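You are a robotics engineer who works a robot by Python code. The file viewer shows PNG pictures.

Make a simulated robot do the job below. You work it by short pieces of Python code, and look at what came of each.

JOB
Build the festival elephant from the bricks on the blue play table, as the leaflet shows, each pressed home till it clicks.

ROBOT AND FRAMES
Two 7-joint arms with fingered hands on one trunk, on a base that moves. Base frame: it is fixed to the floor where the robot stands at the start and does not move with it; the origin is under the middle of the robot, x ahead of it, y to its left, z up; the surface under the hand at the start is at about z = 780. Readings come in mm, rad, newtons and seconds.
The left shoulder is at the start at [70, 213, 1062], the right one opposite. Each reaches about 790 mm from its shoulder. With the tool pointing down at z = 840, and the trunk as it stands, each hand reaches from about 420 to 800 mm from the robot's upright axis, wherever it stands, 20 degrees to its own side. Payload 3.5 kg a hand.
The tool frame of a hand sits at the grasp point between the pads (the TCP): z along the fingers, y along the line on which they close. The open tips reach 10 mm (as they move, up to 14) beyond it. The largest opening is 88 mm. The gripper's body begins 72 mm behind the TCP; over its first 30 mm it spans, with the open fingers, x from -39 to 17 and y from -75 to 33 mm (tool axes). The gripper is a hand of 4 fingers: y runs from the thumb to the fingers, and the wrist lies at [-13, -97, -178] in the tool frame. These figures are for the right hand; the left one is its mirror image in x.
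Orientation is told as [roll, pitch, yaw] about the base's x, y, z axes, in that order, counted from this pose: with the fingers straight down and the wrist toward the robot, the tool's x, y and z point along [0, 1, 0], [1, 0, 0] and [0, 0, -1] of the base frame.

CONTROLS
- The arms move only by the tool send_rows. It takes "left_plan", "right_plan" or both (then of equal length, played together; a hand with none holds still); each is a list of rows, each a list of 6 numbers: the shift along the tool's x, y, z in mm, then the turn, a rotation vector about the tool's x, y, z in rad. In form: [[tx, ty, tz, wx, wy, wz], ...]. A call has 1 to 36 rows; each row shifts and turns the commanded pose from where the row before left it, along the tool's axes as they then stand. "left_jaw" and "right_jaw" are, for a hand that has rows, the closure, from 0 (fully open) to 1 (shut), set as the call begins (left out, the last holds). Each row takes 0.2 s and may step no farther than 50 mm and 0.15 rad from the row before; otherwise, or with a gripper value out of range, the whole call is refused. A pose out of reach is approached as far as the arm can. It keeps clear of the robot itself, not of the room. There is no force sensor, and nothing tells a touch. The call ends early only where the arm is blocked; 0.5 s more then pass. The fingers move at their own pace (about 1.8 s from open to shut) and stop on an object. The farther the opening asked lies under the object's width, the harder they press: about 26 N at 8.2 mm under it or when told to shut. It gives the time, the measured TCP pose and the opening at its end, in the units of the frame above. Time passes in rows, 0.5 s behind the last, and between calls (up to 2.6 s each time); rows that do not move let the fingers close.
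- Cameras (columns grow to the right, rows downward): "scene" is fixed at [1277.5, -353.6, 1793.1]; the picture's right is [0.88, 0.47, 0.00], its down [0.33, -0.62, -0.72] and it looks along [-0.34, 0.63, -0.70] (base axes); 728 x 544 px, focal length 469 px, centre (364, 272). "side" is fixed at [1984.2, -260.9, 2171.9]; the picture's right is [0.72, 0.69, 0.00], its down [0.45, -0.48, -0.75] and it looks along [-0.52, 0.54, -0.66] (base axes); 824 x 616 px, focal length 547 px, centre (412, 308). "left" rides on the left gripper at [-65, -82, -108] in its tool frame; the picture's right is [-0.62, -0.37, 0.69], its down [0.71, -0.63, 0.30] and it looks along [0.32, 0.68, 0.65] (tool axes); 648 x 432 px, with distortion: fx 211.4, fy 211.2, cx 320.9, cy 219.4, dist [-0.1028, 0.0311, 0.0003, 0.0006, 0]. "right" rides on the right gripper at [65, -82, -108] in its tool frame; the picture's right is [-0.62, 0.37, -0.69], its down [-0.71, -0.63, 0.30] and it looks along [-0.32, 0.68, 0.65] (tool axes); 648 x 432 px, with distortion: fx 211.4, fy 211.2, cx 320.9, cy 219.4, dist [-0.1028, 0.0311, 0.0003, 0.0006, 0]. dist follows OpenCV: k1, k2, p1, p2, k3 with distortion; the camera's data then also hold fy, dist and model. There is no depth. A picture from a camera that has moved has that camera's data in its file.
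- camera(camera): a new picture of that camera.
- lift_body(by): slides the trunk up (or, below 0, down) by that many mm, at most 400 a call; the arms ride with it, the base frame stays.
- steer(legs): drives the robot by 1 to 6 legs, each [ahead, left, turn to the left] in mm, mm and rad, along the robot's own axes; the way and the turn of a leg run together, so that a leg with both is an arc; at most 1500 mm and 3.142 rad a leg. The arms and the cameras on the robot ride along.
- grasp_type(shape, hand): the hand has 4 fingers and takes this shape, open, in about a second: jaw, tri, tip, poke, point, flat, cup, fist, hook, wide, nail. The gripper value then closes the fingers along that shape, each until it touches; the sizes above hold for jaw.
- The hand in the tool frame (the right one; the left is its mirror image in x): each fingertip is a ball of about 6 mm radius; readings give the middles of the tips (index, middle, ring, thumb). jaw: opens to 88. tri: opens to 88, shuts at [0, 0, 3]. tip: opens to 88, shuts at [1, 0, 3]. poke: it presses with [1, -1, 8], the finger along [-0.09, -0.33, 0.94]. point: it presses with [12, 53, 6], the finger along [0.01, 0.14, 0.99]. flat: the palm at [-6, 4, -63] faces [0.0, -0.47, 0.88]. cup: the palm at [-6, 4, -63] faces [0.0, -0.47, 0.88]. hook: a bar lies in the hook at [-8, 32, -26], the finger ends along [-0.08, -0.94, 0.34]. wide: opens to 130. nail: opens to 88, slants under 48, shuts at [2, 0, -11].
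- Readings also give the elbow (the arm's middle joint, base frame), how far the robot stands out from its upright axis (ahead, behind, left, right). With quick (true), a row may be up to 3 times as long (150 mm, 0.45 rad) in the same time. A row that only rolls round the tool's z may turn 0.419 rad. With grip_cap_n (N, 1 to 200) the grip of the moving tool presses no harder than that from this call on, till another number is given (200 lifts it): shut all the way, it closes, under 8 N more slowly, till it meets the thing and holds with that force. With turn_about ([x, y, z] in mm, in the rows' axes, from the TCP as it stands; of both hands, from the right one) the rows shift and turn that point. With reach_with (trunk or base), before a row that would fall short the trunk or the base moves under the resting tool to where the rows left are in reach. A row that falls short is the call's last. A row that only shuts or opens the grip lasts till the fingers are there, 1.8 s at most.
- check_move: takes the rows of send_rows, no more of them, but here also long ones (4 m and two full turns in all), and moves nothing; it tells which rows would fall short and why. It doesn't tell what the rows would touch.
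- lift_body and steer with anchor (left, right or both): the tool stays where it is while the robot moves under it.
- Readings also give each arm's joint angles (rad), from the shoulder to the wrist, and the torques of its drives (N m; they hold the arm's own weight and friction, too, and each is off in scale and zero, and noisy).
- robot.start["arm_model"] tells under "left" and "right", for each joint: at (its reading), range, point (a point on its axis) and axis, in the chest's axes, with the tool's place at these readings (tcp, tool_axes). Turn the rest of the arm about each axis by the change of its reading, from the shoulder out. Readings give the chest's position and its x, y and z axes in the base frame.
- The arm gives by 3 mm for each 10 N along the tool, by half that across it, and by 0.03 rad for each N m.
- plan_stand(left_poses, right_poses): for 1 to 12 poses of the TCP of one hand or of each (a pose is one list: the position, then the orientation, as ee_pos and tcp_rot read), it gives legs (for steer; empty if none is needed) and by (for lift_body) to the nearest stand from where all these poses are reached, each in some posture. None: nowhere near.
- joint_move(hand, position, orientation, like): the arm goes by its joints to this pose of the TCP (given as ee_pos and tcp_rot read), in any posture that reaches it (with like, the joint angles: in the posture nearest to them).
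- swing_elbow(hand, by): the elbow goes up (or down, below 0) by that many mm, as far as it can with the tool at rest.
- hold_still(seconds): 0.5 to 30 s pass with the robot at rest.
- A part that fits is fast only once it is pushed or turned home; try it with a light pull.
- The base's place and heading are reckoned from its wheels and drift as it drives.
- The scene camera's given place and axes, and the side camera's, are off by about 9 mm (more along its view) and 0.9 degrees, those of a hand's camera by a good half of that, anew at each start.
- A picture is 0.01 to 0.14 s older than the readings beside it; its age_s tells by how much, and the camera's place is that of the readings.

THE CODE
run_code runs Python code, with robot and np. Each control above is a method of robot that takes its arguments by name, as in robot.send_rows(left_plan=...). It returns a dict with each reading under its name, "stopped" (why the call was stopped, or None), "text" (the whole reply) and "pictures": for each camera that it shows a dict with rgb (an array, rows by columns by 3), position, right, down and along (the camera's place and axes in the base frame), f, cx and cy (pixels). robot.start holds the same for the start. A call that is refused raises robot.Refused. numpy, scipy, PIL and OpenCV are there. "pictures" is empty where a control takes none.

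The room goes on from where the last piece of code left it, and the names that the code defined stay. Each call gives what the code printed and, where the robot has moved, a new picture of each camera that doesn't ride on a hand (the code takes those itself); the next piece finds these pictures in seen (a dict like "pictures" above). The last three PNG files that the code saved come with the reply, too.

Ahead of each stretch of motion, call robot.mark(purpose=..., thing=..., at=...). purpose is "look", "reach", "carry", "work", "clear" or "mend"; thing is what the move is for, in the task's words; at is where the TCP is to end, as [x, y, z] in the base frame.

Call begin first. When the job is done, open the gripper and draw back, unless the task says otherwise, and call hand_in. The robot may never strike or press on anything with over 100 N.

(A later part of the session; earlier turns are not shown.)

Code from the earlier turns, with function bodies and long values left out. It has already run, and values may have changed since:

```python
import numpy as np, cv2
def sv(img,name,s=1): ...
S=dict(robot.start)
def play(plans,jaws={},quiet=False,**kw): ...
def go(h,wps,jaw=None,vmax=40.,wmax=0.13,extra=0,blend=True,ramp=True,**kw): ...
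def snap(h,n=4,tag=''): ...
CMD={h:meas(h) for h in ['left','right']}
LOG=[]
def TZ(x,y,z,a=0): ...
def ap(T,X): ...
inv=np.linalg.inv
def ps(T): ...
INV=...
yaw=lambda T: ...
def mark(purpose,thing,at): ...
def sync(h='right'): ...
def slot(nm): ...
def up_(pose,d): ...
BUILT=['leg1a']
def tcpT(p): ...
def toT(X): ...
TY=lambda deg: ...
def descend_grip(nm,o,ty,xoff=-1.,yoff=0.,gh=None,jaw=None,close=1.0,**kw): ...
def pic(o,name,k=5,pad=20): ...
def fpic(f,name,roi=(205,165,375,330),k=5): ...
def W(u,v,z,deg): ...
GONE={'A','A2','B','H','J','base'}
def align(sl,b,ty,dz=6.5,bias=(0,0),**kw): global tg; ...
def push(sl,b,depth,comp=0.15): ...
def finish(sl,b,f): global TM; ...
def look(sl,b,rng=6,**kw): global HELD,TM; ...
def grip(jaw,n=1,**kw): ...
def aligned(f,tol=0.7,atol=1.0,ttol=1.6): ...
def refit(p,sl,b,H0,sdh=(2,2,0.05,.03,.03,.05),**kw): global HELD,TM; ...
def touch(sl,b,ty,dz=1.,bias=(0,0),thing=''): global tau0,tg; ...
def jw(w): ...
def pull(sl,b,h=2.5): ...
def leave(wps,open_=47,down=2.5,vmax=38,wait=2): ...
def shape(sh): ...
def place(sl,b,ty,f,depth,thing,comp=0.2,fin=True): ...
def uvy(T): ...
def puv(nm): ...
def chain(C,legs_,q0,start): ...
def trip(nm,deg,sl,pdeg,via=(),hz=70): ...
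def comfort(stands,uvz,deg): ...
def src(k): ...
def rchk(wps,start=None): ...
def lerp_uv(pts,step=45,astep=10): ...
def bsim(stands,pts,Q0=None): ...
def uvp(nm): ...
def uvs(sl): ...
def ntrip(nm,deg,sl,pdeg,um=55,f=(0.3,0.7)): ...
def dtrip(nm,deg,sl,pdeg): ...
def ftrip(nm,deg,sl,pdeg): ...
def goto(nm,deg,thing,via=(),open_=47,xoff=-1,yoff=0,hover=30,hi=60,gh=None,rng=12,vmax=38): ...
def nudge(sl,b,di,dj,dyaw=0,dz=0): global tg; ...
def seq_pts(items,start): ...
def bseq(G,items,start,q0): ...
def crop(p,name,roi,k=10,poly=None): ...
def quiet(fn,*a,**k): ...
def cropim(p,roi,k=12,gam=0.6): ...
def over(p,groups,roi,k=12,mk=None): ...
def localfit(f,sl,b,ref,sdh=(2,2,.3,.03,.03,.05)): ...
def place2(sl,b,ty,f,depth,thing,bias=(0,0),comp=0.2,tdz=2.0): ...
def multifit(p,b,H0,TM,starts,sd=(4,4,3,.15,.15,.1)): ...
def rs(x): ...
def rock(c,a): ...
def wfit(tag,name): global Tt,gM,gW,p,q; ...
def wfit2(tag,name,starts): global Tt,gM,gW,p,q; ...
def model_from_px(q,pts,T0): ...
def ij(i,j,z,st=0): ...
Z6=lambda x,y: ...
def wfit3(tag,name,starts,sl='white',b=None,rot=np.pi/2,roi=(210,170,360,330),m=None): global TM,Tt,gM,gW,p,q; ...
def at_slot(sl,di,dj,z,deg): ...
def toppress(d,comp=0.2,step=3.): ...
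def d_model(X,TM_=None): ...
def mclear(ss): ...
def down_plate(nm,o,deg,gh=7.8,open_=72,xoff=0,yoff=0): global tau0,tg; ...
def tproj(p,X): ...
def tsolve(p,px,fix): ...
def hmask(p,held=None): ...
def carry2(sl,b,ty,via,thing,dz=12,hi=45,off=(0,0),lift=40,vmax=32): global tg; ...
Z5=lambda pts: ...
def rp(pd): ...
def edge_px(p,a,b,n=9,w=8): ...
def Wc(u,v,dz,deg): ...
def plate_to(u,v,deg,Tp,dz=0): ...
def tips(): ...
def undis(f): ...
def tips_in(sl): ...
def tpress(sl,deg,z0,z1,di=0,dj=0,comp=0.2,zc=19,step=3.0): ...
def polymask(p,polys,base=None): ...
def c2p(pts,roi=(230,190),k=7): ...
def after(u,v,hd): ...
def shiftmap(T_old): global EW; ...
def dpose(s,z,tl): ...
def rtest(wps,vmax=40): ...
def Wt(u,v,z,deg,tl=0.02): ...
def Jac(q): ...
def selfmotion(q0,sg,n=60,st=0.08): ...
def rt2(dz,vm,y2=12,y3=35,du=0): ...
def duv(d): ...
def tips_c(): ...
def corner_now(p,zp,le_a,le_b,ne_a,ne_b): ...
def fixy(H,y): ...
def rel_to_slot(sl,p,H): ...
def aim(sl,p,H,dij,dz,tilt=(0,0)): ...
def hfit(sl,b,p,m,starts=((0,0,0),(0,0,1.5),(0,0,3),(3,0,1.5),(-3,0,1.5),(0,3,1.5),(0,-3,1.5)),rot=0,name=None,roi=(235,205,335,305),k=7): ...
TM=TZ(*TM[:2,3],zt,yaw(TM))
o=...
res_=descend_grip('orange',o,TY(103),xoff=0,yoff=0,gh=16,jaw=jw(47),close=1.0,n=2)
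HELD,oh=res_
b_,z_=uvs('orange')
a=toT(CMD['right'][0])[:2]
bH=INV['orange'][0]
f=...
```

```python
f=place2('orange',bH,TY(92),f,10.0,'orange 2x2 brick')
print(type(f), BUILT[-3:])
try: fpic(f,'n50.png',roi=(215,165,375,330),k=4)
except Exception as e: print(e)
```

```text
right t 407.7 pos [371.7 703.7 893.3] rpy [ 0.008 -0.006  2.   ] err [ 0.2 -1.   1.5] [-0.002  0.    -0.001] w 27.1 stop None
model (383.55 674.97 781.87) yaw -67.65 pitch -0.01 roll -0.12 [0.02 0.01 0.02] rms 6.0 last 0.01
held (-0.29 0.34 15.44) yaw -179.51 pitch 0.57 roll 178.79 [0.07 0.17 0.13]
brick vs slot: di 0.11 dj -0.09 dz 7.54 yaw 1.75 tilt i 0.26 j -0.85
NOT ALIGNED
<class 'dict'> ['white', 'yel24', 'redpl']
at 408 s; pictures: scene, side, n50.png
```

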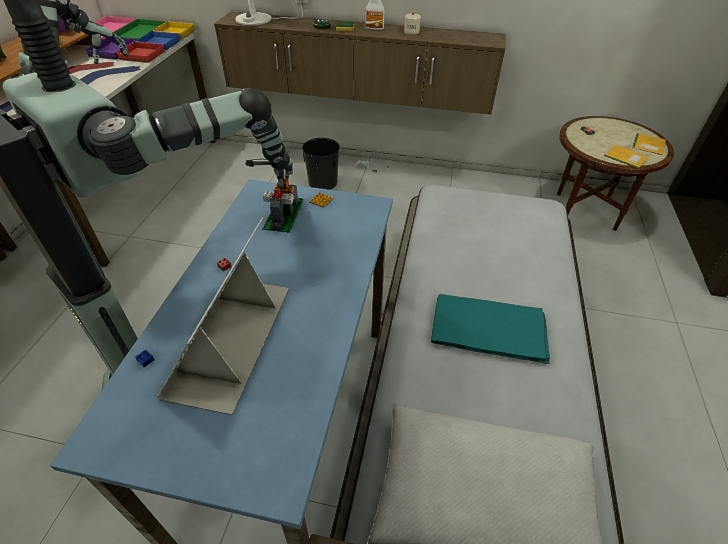

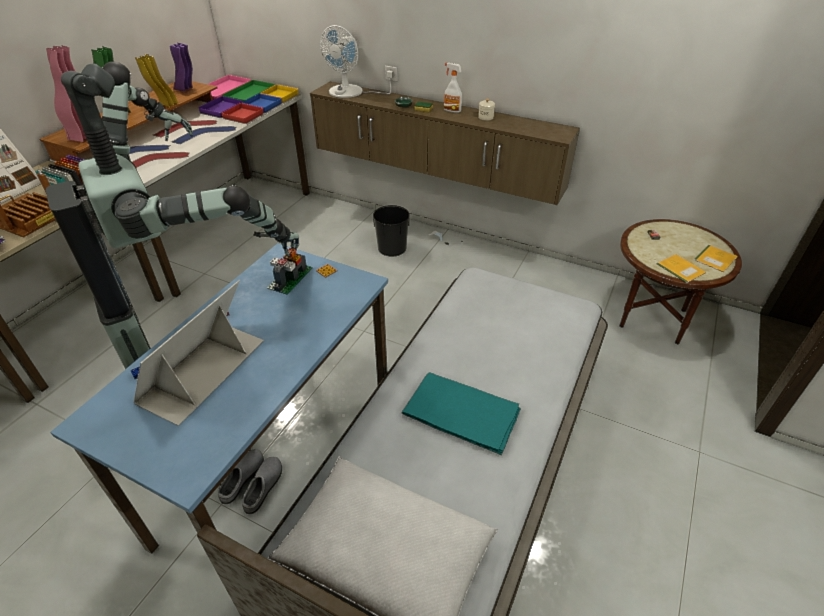

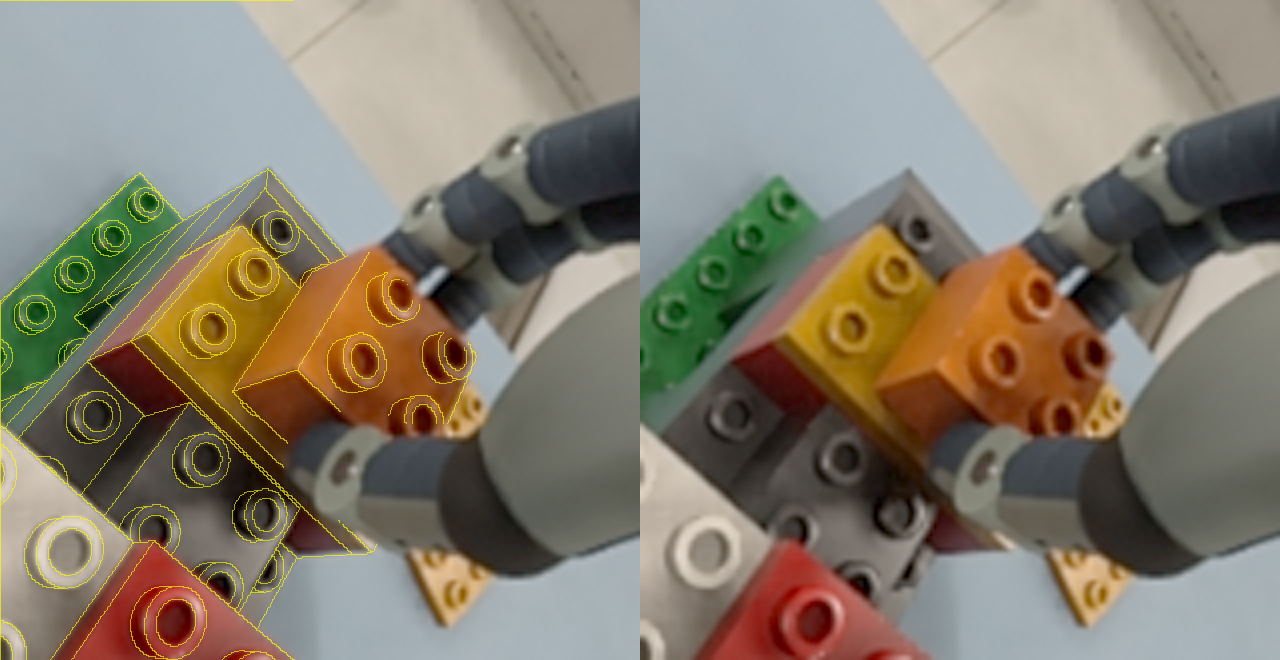

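```python
f=touch('orange',bH,TY(92),dz=2.0,thing='orange 2x2 brick')
D=f['D']
if np.hypot(D[0,3],D[1,3])<0.8:
    f=push('orange',bH,10.0,comp=0.2)
    f=finish('orange',bH,f)
print(BUILT[-3:],S['right_width'])
try: fpic(f,'n51.png',roi=(215,165,375,330),k=4)
except Exception as e: print(e)
```

```text
right t 408.5 pos [370.1 703.3 888.8] rpy [ 0.009 -0.021  1.97 ] err [-1.7 -0.4  1. ] [0.004 0.001 0.001] w 27.2 stop None
force in tool [ 0.5 -3.9 -8.5]
model (382.64 674.60 781.45) yaw -67.69 pitch 0.09 roll -0.08 [0.02 0.01 0.02] rms 6.0 last 0.01
held (-0.35 0.57 15.23) yaw -179.64 pitch 1.00 roll 178.94 [0.08 0.13 0.08]
brick vs slot: di -0.75 dj -0.63 dz 3.62 yaw 0.19 tilt i 0.55 j 0.05
['white', 'yel24', 'redpl'] 27.2
at 409 s; pictures: scene, side, n51.png
```

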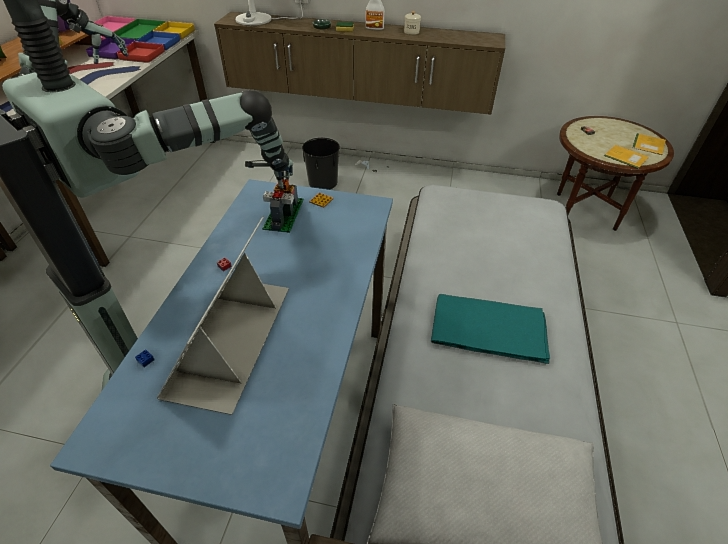

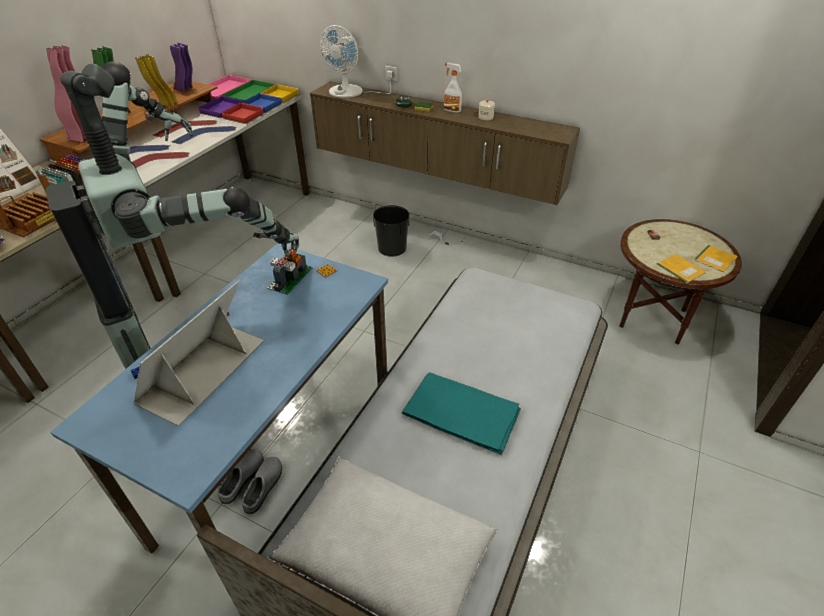

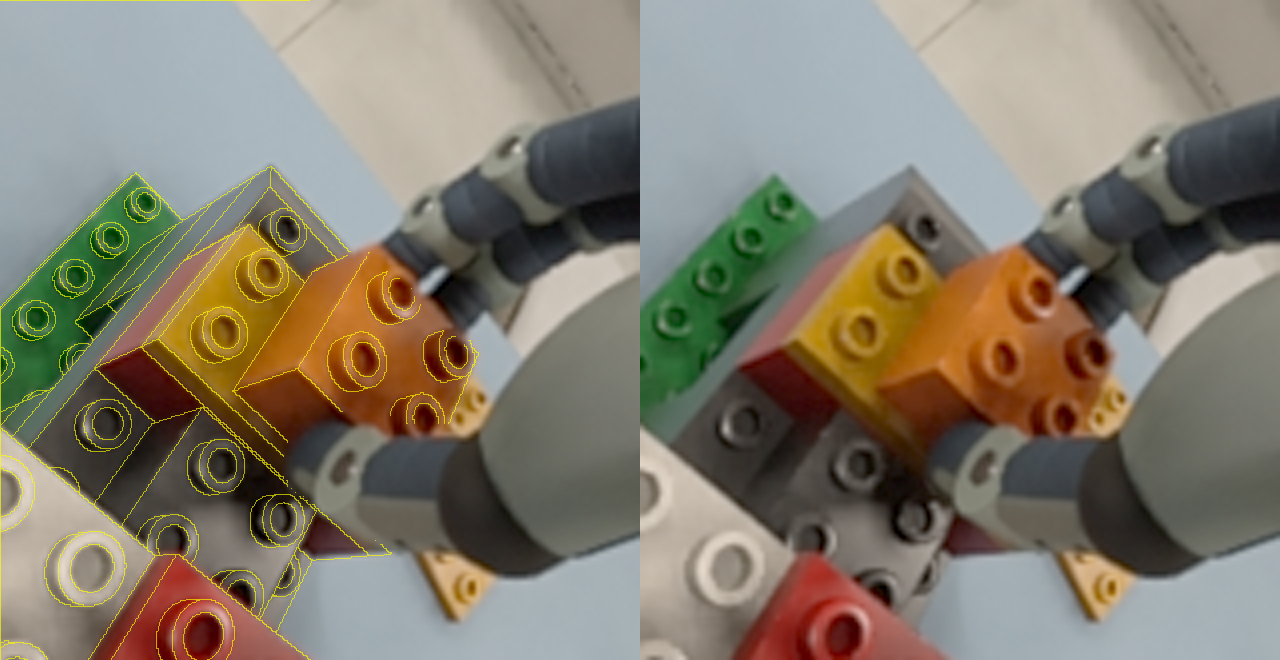

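```python
undis(nudge); undis(finish)
```

```text
nudge : CMD 'right' [] ->c; TM None 3 build_slice None 3 build_slice build_tuple [] di, dj 0 build_list @ ->d; Rz d2r dyaw call1 call1 ->R; tg 0 [] d + R tg 1 [] @ build_tuple ->tg; play 'right' c 0 [] d + 0 0 dz build_list + R, c 1 [] @ build_tuple build_list build_map call1 ->r; print 'force in tool' tg 1 [] .T force tau0 call1 @ .round|self 1 call1 call2 look sl, b 3 (3, 3, 0.08, 0.05, 0.05, 0.05) ('rng', 'sdh') call4 return_value

finish : aligned f 1.2 1.5 call3 ->ok0; gapfit f 'p' [] f 'TM' [] sl call3 ->D, D; f 'D' store_subscr ok0 to_bool pop_jump_if_false to L1 seated f call1 to_bool pop_jump_if_false to L1 abs D (2, 3) [] call1 0.4 compare_op bool(<) pop_jump_if_true to L2 print 'NOT SEATED' call1 f return_value pull sl, b call2 ->f; aligned f 1.2 1.5 call3 ->ok0; gapfit f 'p' [] f 'TM' [] sl call3 f 'D' store_subscr ok0 to_bool pop_jump_if_false to L3 seated f call1 to_bool pop_jump_if_false to L3 BUILT .append|self sl call1 TZ build_list TM None 2 build_slice 3 build_tuple [] list_extend zt list_append yaw TM call1 list_append call6 call0 ->TM; print 'built' len BUILT call1 call2 f return_value print 'LOOSE?' call1 f return_value
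at 409 s; pictures: none, as the robot has not moved
```

```python
f=nudge('orange',bH,0.9,0.75,dz=1.2)
```

```text
right t 409.9 pos [372.1 703.3 888.6] rpy [ 0.009 -0.021  1.97 ] err [-0.7  0.2 -0.4] [0.004 0.001 0.001] w 27.2 stop None
force in tool [ 1.4 -2.  -5.2]
model (383.51 674.75 781.69) yaw -67.82 pitch 0.09 roll -0.13 [0.02 0.01 0.02] rms 6.2 last 0.02
held (-0.30 0.46 15.22) yaw -179.37 pitch 0.99 roll 178.70 [0.09 0.13 0.08]
brick vs slot: di -0.08 dj 0.16 dz 3.18 yaw 0.05 tilt i 0.59 j -0.19
at 410 s; pictures: scene, side
```

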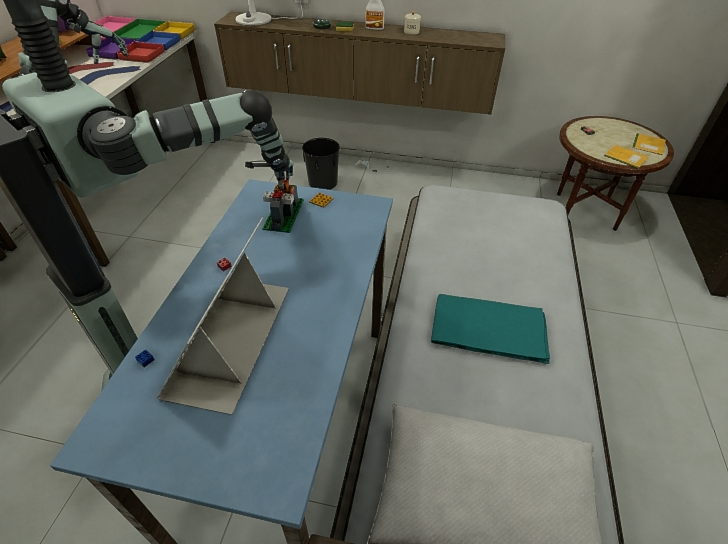

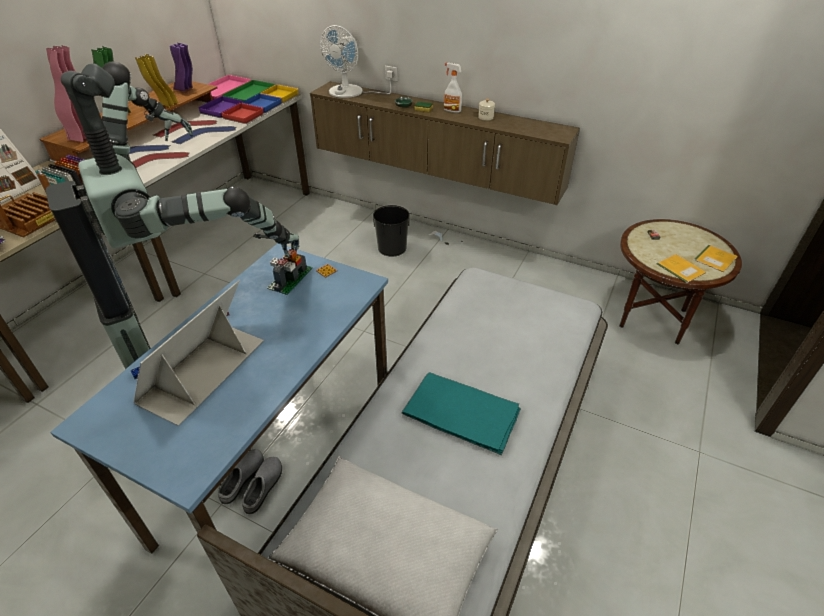

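```python
f=push('orange',bH,9.5,comp=0.2)
f=finish('orange',bH,f)
print(BUILT[-3:],S['right_width'])
fpic(f,'n52.png',roi=(215,165,375,330),k=4)
```

```text
right t 411.3 pos [373.5 703.4 879.1] rpy [ 0.008 -0.028  1.97 ] err [-0.3  2.6  2.9] [0.011 0.003 0.001] w 27.5 stop None
force in tool [  0.6  -3.4 -12.9]
model (384.64 674.79 781.48) yaw -67.85 pitch 0.17 roll -0.07 [0.02 0.01 0.01] rms 6.4 last 0.54
held (-1.77 3.23 15.02) yaw -178.89 pitch 1.70 roll -177.86 [0.2  0.89 0.67]
brick vs slot: di -3.02 dj 1.97 dz -5.87 yaw -0.41 tilt i 1.30 j 3.56
gap of orange: 1.02 mm, tilt 1.42 2.80
NOT SEATED
['white', 'yel24', 'redpl'] 27.5
at 411 s; pictures: scene, side, n52.png
```

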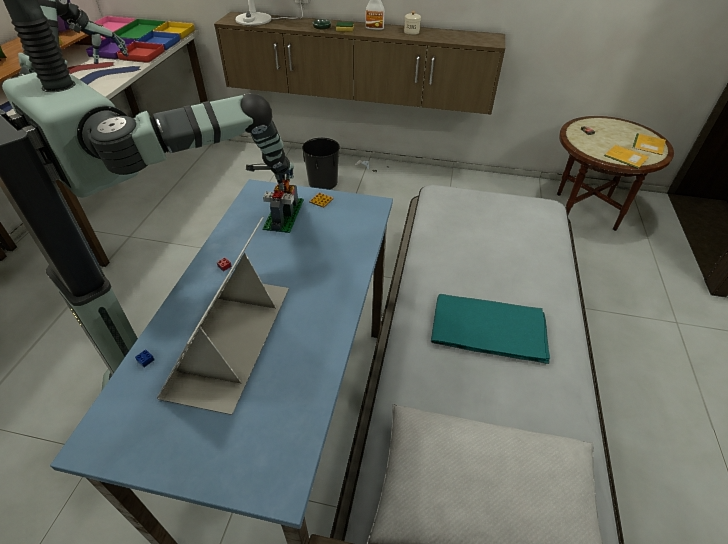

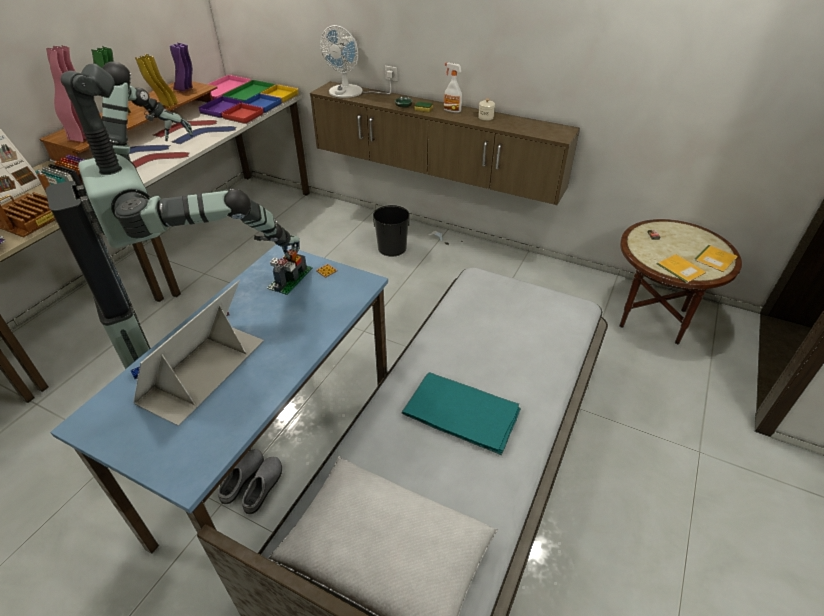

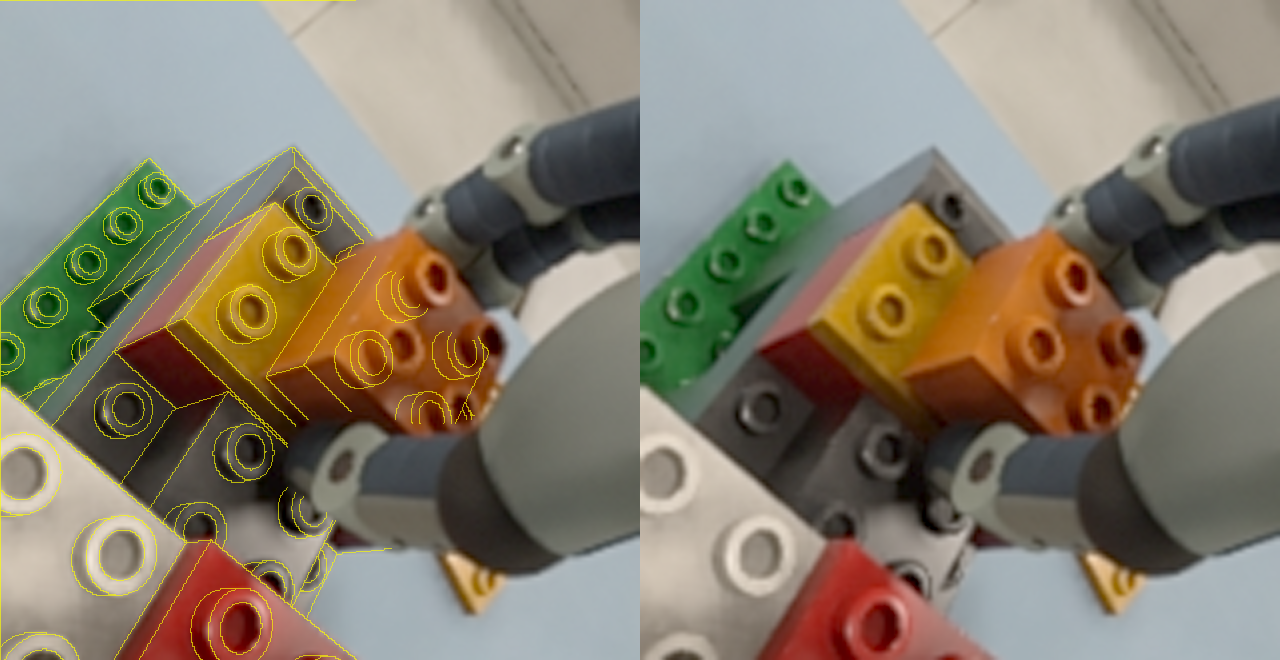

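```python
p=snap('right',8)
m0=hmask(p)
D=hfit('orange',bH,p,m0,starts=((0,0,0),(0,0,1.5),(0,0,3),(0,3,1.5),(0,-3,1.5)),name='n53.png',roi=(265,205,355,295),k=8)
Tt=tcpT(p); HELD=inv(Tt)@TM@slot('orange')@D@TZ(0,0,0,0); print(ps(HELD))
print(ap(inv(TM@slot('orange'))@Tt,np.array(S['right_fingertips'])).round(1))
import re
print([ (i,re.findall(r'right_shape: (\w+)',t)[:1]) for i,t in enumerate(LOG) if i==0 or re.findall(r'right_shape: (\w+)',t)[:1]!=re.findall(r'right_shape: (\w+)',LOG[i-1])[:1]])
print(LOG[-1][:1500])
```

```text
(0, 0, 0) -> [0.17 0.1  2.23] [3.31 4.5  0.09] rms 7.82 last 0.05
(0, 0, 1.5) -> [-0.    0.08  2.63] [-0.66 -0.46  0.01] rms 5.89 last 0.01
(0, 0, 3) -> [-0.02  0.08  2.62] [-0.68 -0.45  0.02] rms 5.89 last 0.01
(0, 3, 1.5) -> [0.22 0.09 2.35] [3.5  4.38 0.18] rms 7.61 last 0.04
(0, -3, 1.5) -> [-0.02  0.09  2.61] [-0.67 -0.46  0.02] rms 5.89 last 0.01
(0.21 0.46 6.46) yaw -89.27 pitch 1.89 roll 179.75
[[-18.9  -6.5   6.4]
 [-17.8   7.1   6.3]
 [  5.7  21.7  63.7]
 [ 22.   -0.5   5.8]]
[(0, ['jaw']), (2, ['tri']), (56, ['wide']), (72, ['tri']), (120, ['wide']), (127, ['tri']), (140, ['nail']), (146, ['tri'])]
t: 411.3
left_ee_pos: [-226.8, 617.0, 1213.4]
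left_tcp_rot: [-0.001, 0.002, 1.349]
left_width: 87.6
left_shape: jaw
left_fingertips: [[-4.9, 49.5, 2.3], [9.0, 50.0, 2.8], [22.8, 50.0, 0.1], [-0.7, -49.7, 1.4]]
left_joint angles: [2.784, 0.096, -1.333, 2.059, -1.045, -0.363, -0.614]
left_joint torques: [6.64, -6.7, -2.1, -4.37, -0.44, 0.32, 0.02]
left_elbow: [-75.5, 409.8, 1540.0]
right_ee_pos: [373.5, 703.4, 879.1]
right_tcp_rot: [0.008, -0.028, 1.97]
right_width: 27.5
right_shape: tri
right_fingertips: [[6.6, 19.5, 3.2], [-7.0, 18.3, 3.2], [-20.9, -4.0, -54.9], [1.1, -21.4, 2.7]]
right_joint angles: [1.689, 0.379, 0.625, 1.497, 0.089, 0.173, -1.049]
right_joint torques: [17.15, -0.54, 1.17, -0.35, 0.36, -0.09, 0.04]
right_elbow: [532.9, 451.0, 1281.2]
right joints allow a turn about the tool's z of: [1.745, -1.396]
trunk travel left (down, up): [-832.0, 8.0]
robot x, y, heading: [152.5, 171.5, 1.352]
stands out: [612.0, 265.0, 530.0, 381.0]
chest position: [152.5, 179.0, 1270.6]
chest axes: [[0.2196, 0.9756, -0.0025], [-0.9756, 0.2196, -0.001], [-0.0004, 0.0027, 1.0]]
at 411 s; pictures: n53.png
```

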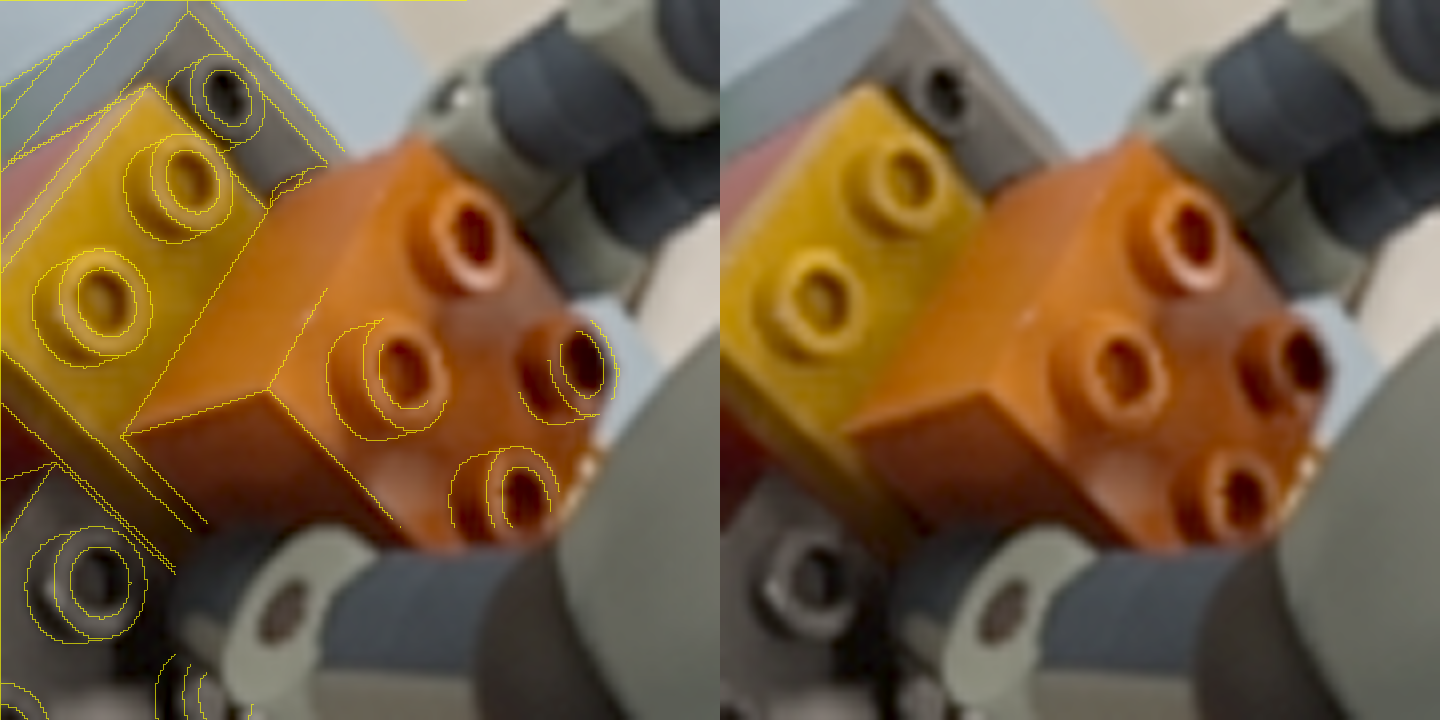

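```python
for i,t in enumerate(LOG):
    w=re.findall(r'right_width: ([\d.]+)',t); ft=re.findall(r'right_fingertips: (.*)',t); tt=re.findall(r't: ([\d.]+)',t)
    if w and 20<float(w[0])<33 and (i<140 or i>len(LOG)-12): print(i,tt[0],w[0],ft[0][:100], 'CAP' if 'cap' in t.lower() else '')
print([ (i,[l for l in t.split('\n') if 'cap' in l.lower()]) for i,t in enumerate(LOG) if 'cap' in t.lower()][:10])
undis(play); undis(grip)
```

```text
7 20.5 21.6 [[7.8, 17.9, 3.9], [-7.9, 18.1, 3.0], [-21.8, -6.0, -48.9], [-0.3, -19.7, 2.4]] 
8 23.9 21.7 [[6.7, 18.3, 4.0], [-7.9, 18.1, 3.0], [-21.0, -4.1, -54.6], [-0.3, -19.7, 2.4]] 
9 25.2 21.7 [[6.7, 18.3, 4.0], [-7.9, 18.1, 3.0], [-21.0, -4.1, -54.6], [-0.3, -19.7, 2.4]] 
10 26.3 21.6 [[6.9, 17.2, 2.7], [-7.9, 17.0, 2.5], [-21.0, -4.1, -54.6], [-0.3, -19.7, 2.4]] 
11 27.3 21.6 [[7.3, 15.8, 3.1], [-8.7, 16.6, 2.3], [-21.0, -4.1, -54.6], [-0.2, -20.3, 3.1]] 
12 28.2 22.3 [[7.3, 15.8, 3.1], [-7.8, 15.3, 2.3], [-21.0, -4.1, -54.6], [0.1, -22.3, 2.0]] 
13 29.5 21.7 [[7.3, 15.8, 3.1], [-7.8, 15.3, 2.3], [-21.0, -4.1, -54.6], [-1.9, -20.9, 2.5]] 
16 37.6 22.7 [[6.0, 18.3, 3.4], [-7.8, 17.6, 3.3], [-21.3, -5.9, -49.6], [0.3, -20.5, 2.2]] 
17 41.9 21.9 [[7.6, 16.6, 3.5], [-7.9, 16.5, 2.7], [-21.5, -4.0, -54.9], [0.3, -20.5, 2.2]] 
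18 43.5 22.1 [[7.6, 16.6, 3.5], [-7.3, 16.9, 1.3], [-21.5, -4.0, -54.9], [0.8, -20.7, 2.8]] 
19 44.7 22.1 [[7.3, 16.7, 3.0], [-8.2, 17.3, 2.4], [-21.5, -4.0, -54.9], [0.8, -20.7, 2.8]] 
28 66.7 21.8 [[6.5, 17.8, 3.4], [-8.3, 17.5, 2.3], [-21.0, -5.9, -50.1], [0.1, -20.0, 1.8]] 
29 69.2 20.9 [[7.1, 18.5, 2.6], [-6.5, 18.1, 3.4], [-22.6, -4.2, -55.8], [0.1, -20.0, 1.8]] 
30 70.8 21.6 [[7.2, 17.4, 3.3], [-7.1, 17.1, 2.9], [-22.6, -4.2, -55.8], [0.8, -20.8, 2.5]] 
31 71.8 21.6 [[7.2, 17.4, 3.3], [-7.1, 17.1, 2.9], [-22.6, -4.2, -55.8], [0.8, -20.8, 2.5]] 
37 88.9 26.3 [[6.8, 17.3, 3.0], [-6.8, 16.7, 3.3], [-21.0, -6.2, -47.5], [0.0, -21.8, 1.8]] 
38 94.9 21.9 [[6.9, 17.2, 2.8], [-7.7, 17.0, 2.8], [-20.8, -4.3, -55.3], [0.3, -19.6, 1.9]] 
39 96.7 22.2 [[7.1, 15.6, 1.8], [-5.7, 17.1, 2.5], [-20.8, -4.3, -55.3], [-3.5, -20.8, 1.8]] 
40 98.1 21.8 [[7.0, 16.2, 3.3], [-6.1, 16.8, 2.9], [-20.8, -4.3, -55.3], [-3.5, -20.8, 1.8]] 
41 99.0 21.8 [[7.0, 16.2, 3.3], [-6.1, 16.8, 2.9], [-20.8, -4.3, -55.3], [-3.5, -20.8, 1.8]] 
42 100.0 21.9 [[7.0, 16.2, 3.3], [-8.4, 16.9, 2.5], [-20.8, -4.3, -55.3], [-3.5, -20.8, 1.8]] 
43 100.5 22.2 [[7.0, 16.2, 3.3], [-8.4, 16.9, 2.5], [-20.8, -4.3, -55.3], [-3.5, -20.8, 1.8]] 
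44 101.2 22.1 [[7.5, 15.0, 2.5], [-8.6, 17.5, 1.9], [-20.8, -4.3, -55.3], [-3.4, -22.4, 1.9]] 
45 102.2 22.1 [[7.0, 16.8, 3.2], [-8.1, 17.4, 3.1], [-20.8, -4.3, -55.3], [-3.4, -22.4, 1.9]] 
48 111.6 28.6 [[6.9, 18.3, 2.9], [-7.4, 18.3, 2.2], [-20.6, -6.3, -46.9], [0.5, -22.3, 2.5]] 
49 117.6 22.1 [[7.8, 16.8, 3.1], [-7.4, 18.3, 2.2], [-22.5, -4.1, -55.6], [0.9, -20.0, 2.7]] 
50 118.5 22.0 [[8.3, 17.8, 3.1], [-5.5, 17.6, 2.6], [-22.5, -4.1, -55.6], [0.9, -20.0, 2.7]] 
51 119.0 22.0 [[8.0, 16.8, 3.5], [-5.5, 17.6, 2.6], [-22.5, -4.1, -55.6], [0.9, -20.0, 2.7]] 
52 119.8 21.9 [[8.0, 16.8, 3.5], [-5.5, 17.6, 2.6], [-22.5, -4.1, -55.6], [0.9, -20.0, 2.7]] 
53 121.0 22.9 [[7.8, 15.8, 2.1], [-7.9, 15.6, 2.1], [-22.5, -4.1, -55.6], [0.4, -20.1, 2.0]] 
54 122.2 22.2 [[7.1, 17.6, 2.8], [-9.4, 16.1, 3.0], [-22.5, -4.1, -55.6], [0.4, -20.1, 2.0]] 
73 162.3 22.0 [[6.1, 17.5, 3.2], [-7.9, 17.5, 3.3], [-20.8, -5.4, -50.7], [0.6, -19.5, 1.8]] 
74 166.4 22.1 [[6.1, 17.5, 3.2], [-7.9, 17.5, 3.3], [-20.6, -3.7, -54.8], [-1.3, -19.2, 2.2]] 
75 167.8 22.1 [[6.1, 17.5, 3.2], [-7.9, 17.5, 3.3], [-20.6, -3.7, -54.8], [-1.3, -19.2, 2.2]] 
76 168.7 22.0 [[6.6, 17.9, 3.0], [-9.2, 18.7, 3.0], [-20.6, -3.7, -54.8], [-1.3, -19.2, 2.2]] 
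77 169.6 22.1 [[6.6, 17.9, 3.0], [-9.2, 18.7, 3.0], [-20.6, -3.7, -54.8], [-2.1, -20.1, 1.8]] 
78 170.6 21.8 [[7.2, 18.0, 3.3], [-7.6, 17.8, 2.9], [-20.6, -3.7, -54.8], [-2.1, -20.1, 1.8]] 
83 183.3 24.8 [[6.6, 16.7, 2.7], [-7.7, 16.8, 3.2], [-21.3, -5.7, -48.9], [0.5, -21.0, 1.4]] 
84 189.3 21.4 [[6.6, 16.7, 2.7], [-7.6, 16.8, 2.9], [-20.9, -2.9, -54.5], [-1.0, -21.3, 1.7]] 
85 190.1 21.4 [[6.6, 16.7, 2.7], [-7.6, 16.8, 2.9], [-20.9, -2.9, -54.5], [-1.0, -21.3, 1.7]] 
86 191.0 21.5 [[6.6, 16.7, 2.7], [-7.6, 16.8, 2.9], [-20.9, -2.9, -54.5], [-1.0, -21.3, 1.7]] 
87 191.3 21.2 [[6.6, 16.7, 2.7], [-7.6, 16.8, 2.9], [-20.9, -2.9, -54.5], [-1.0, -21.3, 1.7]] 
88 191.8 21.2 [[6.6, 16.7, 2.7], [-7.6, 16.8, 2.9], [-20.9, -2.9, -54.5], [-1.0, -21.3, 1.7]] 
89 193.1 21.5 [[6.7, 16.0, 3.1], [-7.6, 15.8, 3.3], [-20.9, -2.9, -54.5], [-1.0, -21.3, 1.7]] 
90 194.2 21.4 [[6.7, 16.0, 3.1], [-7.6, 15.8, 3.3], [-20.9, -2.9, -54.5], [-1.0, -21.3, 1.7]] 
105 220.7 25.7 [[6.7, 16.9, 2.6], [-8.5, 17.7, 2.8], [-21.4, -5.4, -49.1], [0.3, -20.6, 1.7]] 
106 223.4 23.0 [[7.5, 18.1, 2.3], [-5.6, 18.0, 3.4], [-20.7, -3.5, -54.7], [0.7, -20.5, 2.3]] 
107 224.0 23.0 [[7.5, 18.1, 2.3], [-5.6, 18.0, 3.4], [-20.7, -3.5, -54.7], [0.7, -20.5, 2.3]] 
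108 224.9 23.0 [[7.5, 18.1, 2.3], [-5.6, 18.0, 3.4], [-20.7, -3.5, -54.7], [0.7, -20.5, 2.3]] 
109 225.8 23.4 [[7.5, 18.1, 2.3], [-5.6, 18.0, 3.4], [-20.7, -3.5, -54.7], [2.1, -18.7, 2.7]] 
110 227.0 23.0 [[7.5, 18.1, 2.3], [-7.2, 18.3, 3.0], [-20.7, -3.5, -54.7], [2.1, -18.7, 2.7]] 
113 233.8 22.3 [[7.8, 17.6, 3.2], [-6.7, 17.0, 1.8], [-20.9, -5.2, -50.5], [0.3, -21.1, 2.2]] 
114 239.2 21.6 [[7.8, 17.6, 3.2], [-6.7, 17.0, 1.8], [-21.3, -2.8, -56.3], [1.1, -19.8, 1.6]] 
115 239.7 21.6 [[7.8, 17.6, 3.2], [-6.7, 17.0, 1.8], [-21.3, -2.8, -56.3], [1.1, -19.8, 1.6]] 
116 240.7 21.6 [[7.8, 17.6, 3.2], [-6.7, 17.0, 1.8], [-21.3, -2.8, -56.3], [1.1, -19.8, 1.6]] 
117 241.6 21.9 [[7.8, 17.6, 3.2], [-6.7, 17.0, 1.8], [-21.3, -2.8, -56.3], [1.1, -19.8, 1.6]] 
118 242.5 21.7 [[7.8, 17.6, 3.2], [-6.7, 17.0, 1.8], [-21.3, -2.8, -56.3], [1.1, -19.8, 1.6]] 
127 265.6 30.9 [[8.2, 16.1, 3.1], [-7.4, 21.2, 3.1], [-20.5, -6.2, -45.5], [-0.2, -22.5, 1.2]] 
197 399.7 27.2 [[7.0, 20.0, 4.7], [-6.8, 20.4, 2.9], [-20.9, -6.2, -49.3], [-0.3, -20.8, 2.8]] 
198 402.1 27.4 [[6.7, 18.9, 3.0], [-7.0, 18.3, 3.2], [-20.9, -4.0, -54.9], [-0.3, -20.8, 2.8]] 
199 406.2 25.8 [[7.5, 19.7, 3.1], [-7.0, 18.3, 3.2], [-20.9, -4.0, -54.9], [1.3, -20.7, 3.0]] 
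200 407.7 27.1 [[7.5, 19.7, 3.1], [-7.0, 18.3, 3.2], [-20.9, -4.0, -54.9], [0.3, -21.0, 1.1]] 
201 408.5 27.2 [[7.5, 19.7, 3.1], [-7.0, 18.3, 3.2], [-20.9, -4.0, -54.9], [0.3, -21.0, 1.1]] 
202 409.9 27.2 [[7.5, 19.7, 3.1], [-7.0, 18.3, 3.2], [-20.9, -4.0, -54.9], [0.3, -21.0, 1.1]] 
203 411.3 27.5 [[6.6, 19.5, 3.2], [-7.0, 18.3, 3.2], [-20.9, -4.0, -54.9], [1.1, -21.4, 2.7]] 
[]
play : max <code object <genexpr> at 0x7f8b387e9d30, file "<string>", line 36> make_function plans .values|self call0 get_iter call0 call1 ->n; plans .items|self call0 get_iter h v swap build_map swap get_iter for_iter to L2 unpack_sequence ->h, v; h list v call1 v -1 [] build_list n len v call1 - * + map_add jump_backward to L1 end_for ->plans; ->h; ->v; range 0 n 36 call3 get_iter extended_arg for_iter to L14 ->i0; build_map ->a; plans .items|self call0 get_iter for_iter to L6 unpack_sequence ->h, v; torows CMD h [] v, i0 i0 36 + binary_slice call2 a, h '_plan' + store_subscr jaws .get|self h call1 pop_jump_if_not_none to L5 jump_backward to L4 float jaws, h [] call1 a, h '_jaw' + store_subscr jump_backward to L4 end_for robot .send_rows () build_map a dict_merge kw dict_merge call1 ->r; upd r call1 LOG .append|self r 'text' [] call1 plans .items|self call0 get_iter for_iter to L8 unpack_sequence ->h, v; v, i0 i0 36 + binary_slice -1 [] CMD h store_subscr jump_backward to L7 end_for r 'stopped' [] to_bool pop_jump_if_true to L9 jump_backward to L3 print 'STOPPED' r 'stopped' [] call2 print r 'text' [] call1 plans get_iter for_iter to L11 ->h; report h call1 jump_backward to L10 end_for plans get_iter for_iter to L13 ->h; meas h call1 CMD h store_subscr jump_backward to L12 end_for r swap return_value end_for quiet to_bool pop_jump_if_true to L17 plans get_iter for_iter to L16 ->h; report h call1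 jump_backward to L15 end_for r return_value swap swap ->v; ->h; reraise

grip : play 'right' CMD 'right' [] build_list n * build_map 'right' jaw build_map build_tuple build_map kw dict_merge call1 return_value
at 411 s; pictures: none, as the robot has not moved
```

```python
c=CMD['right']
mark('mend','orange 2x2 brick',at_slot('orange',0,0,18.6,92)[0])
g=at_slot('orange',0,0,18.8,92)
# the arm is sprung 2.9 mm by the load: unload, open, rise
play({'right':[up_(c,3),up_(c,3.5),(g[0]-[0,0,5],g[1]),g]},{'right':jw(40)},grip_cap_n=200)
tips_in('orange')
play({'right':[g,g]},{'right':1.0},grip_cap_n=200)
print(S['right_fingertips'])
```

```text
right t 412.6 pos [374.7 704.3 886.9] rpy [-0.003 -0.005  1.961] err [ 1.7  0.5 -1.9] [ 0.006 -0.001  0.004] w 38.9 stop None
tcp in slot [ 0.2  1.8 16.9] tips [[-25.3, -4.9, 12.8], [-26.2, 8.3, 13.5], [5.5, 22.3, 65.8], [27.1, 1.9, 13.8]]
right t 414.3 pos [374.4 704.2 886.4] rpy [-0.002 -0.003  1.962] err [ 1.4  0.4 -2.4] [ 0.004 -0.001  0.005] w 21.2 stop None
[[6.7, 17.0, 3.2], [-10.1, 17.3, 3.4], [-21.1, -6.2, -52.3], [-0.2, -21.3, 2.7]]
at 414 s; pictures: scene, side
```

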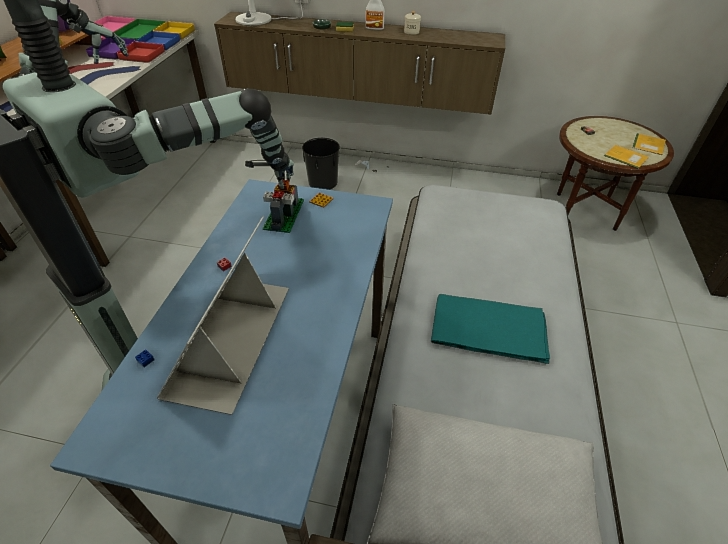

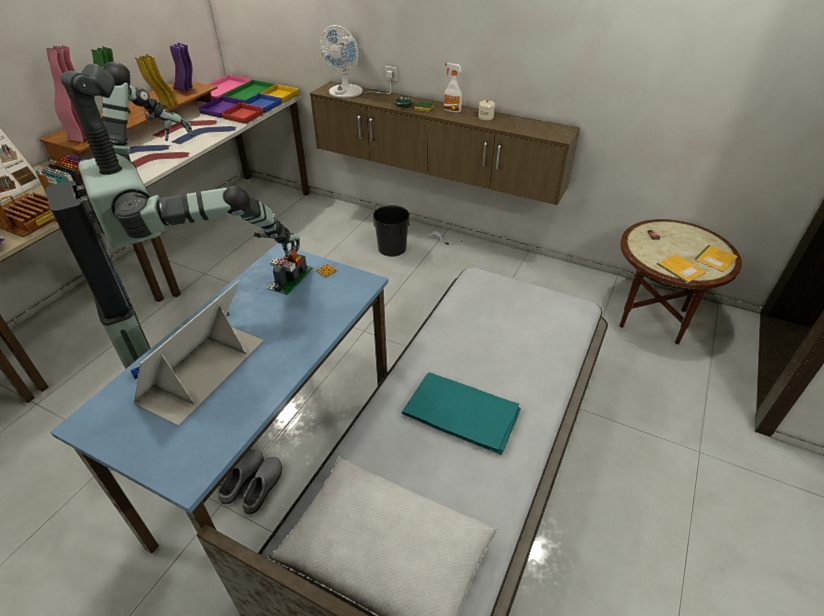

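```python
p=snap('right'); Tt=tcpT(p)
HELD=inv(Tt)@TM@slot('orange')@TZ(0,0,2.7,np.pi/2*0)
f=look('orange',bH,rng=3,sdh=(1.5,1.5,0.4,0.05,0.05,0.05))
fpic(f,'n54.png',roi=(245,195,365,310),k=5)
```

```text
model (386.58 674.36 780.13) yaw -68.18 pitch 0.08 roll -0.08 [0.02 0.01 0.02] rms 6.2 last 0.03
held (-0.16 -1.39 14.06) yaw -89.26 pitch 0.48 roll 179.72 [0.09 0.27 0.22]
brick vs slot: di 0.58 dj -0.13 dz 3.70 yaw -0.15 tilt i -0.09 j -0.39
at 414 s; pictures: n54.png
```

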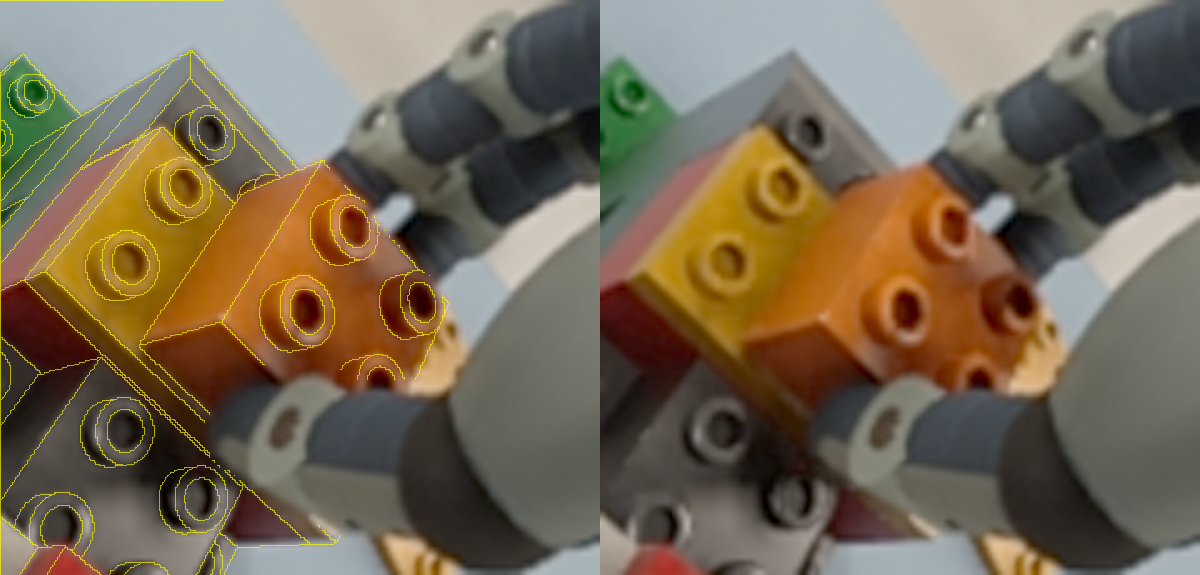

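```python
HELD=fixy(HELD,-0.9)
sync(); tg=up_(CMD['right'],-3.0); tau0=np.array(S['right_joint torques'])
mark('work','orange 2x2 brick: press home',tg[0])
f=push('orange',bH,9.5,comp=0.2)
f=finish('orange',bH,f)
print(BUILT[-3:],S['right_width'])
fpic(f,'n55.png',roi=(215,165,375,330),k=4)
```

```text
right t 415.6 pos [372.6 705.4 883.8] rpy [-0.002 -0.013  1.96 ] err [-2.8  3.5  9.9] [ 0.009  0.004 -0.002] w 21.0 stop None
force in tool [ -0.7  -5.7 -21.7]
model (385.20 675.67 781.98) yaw -68.22 pitch 0.07 roll -0.09 [0.02 0.01 0.01] rms 6.3 last 0.01
held (-0.57 -1.60 12.79) yaw -89.31 pitch 1.10 roll -179.79 [0.11 0.4  0.32]
brick vs slot: di 0.64 dj -0.20 dz 0.51 yaw -0.16 tilt i 0.40 j -0.42
gap of orange: -0.00 mm, tilt 0.23 0.04
right t 416.7 pos [372.4 703.2 887.8] rpy [-0.003 -0.003  1.961] err [-2.  -1.   1.9] [ 0.    -0.001 -0.001] w 20.8 stop None
model (385.69 674.85 784.45) yaw -67.54 pitch 0.73 roll 0.28 [0.02 0.01 0.02] rms 6.1 last 0.06
held (-0.92 -0.83 14.54) yaw -90.30 pitch -0.59 roll -179.89 [0.1  0.37 0.3 ]
brick vs slot: di -0.01 dj -0.06 dz -0.04 yaw 0.20 tilt i 0.00 j 0.03
plate lifted by 2.8
gap of orange: -0.02 mm, tilt 0.11 0.01
built 17
['yel24', 'redpl', 'orange'] 20.8
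at 417 s; pictures: scene, side, n55.png
```

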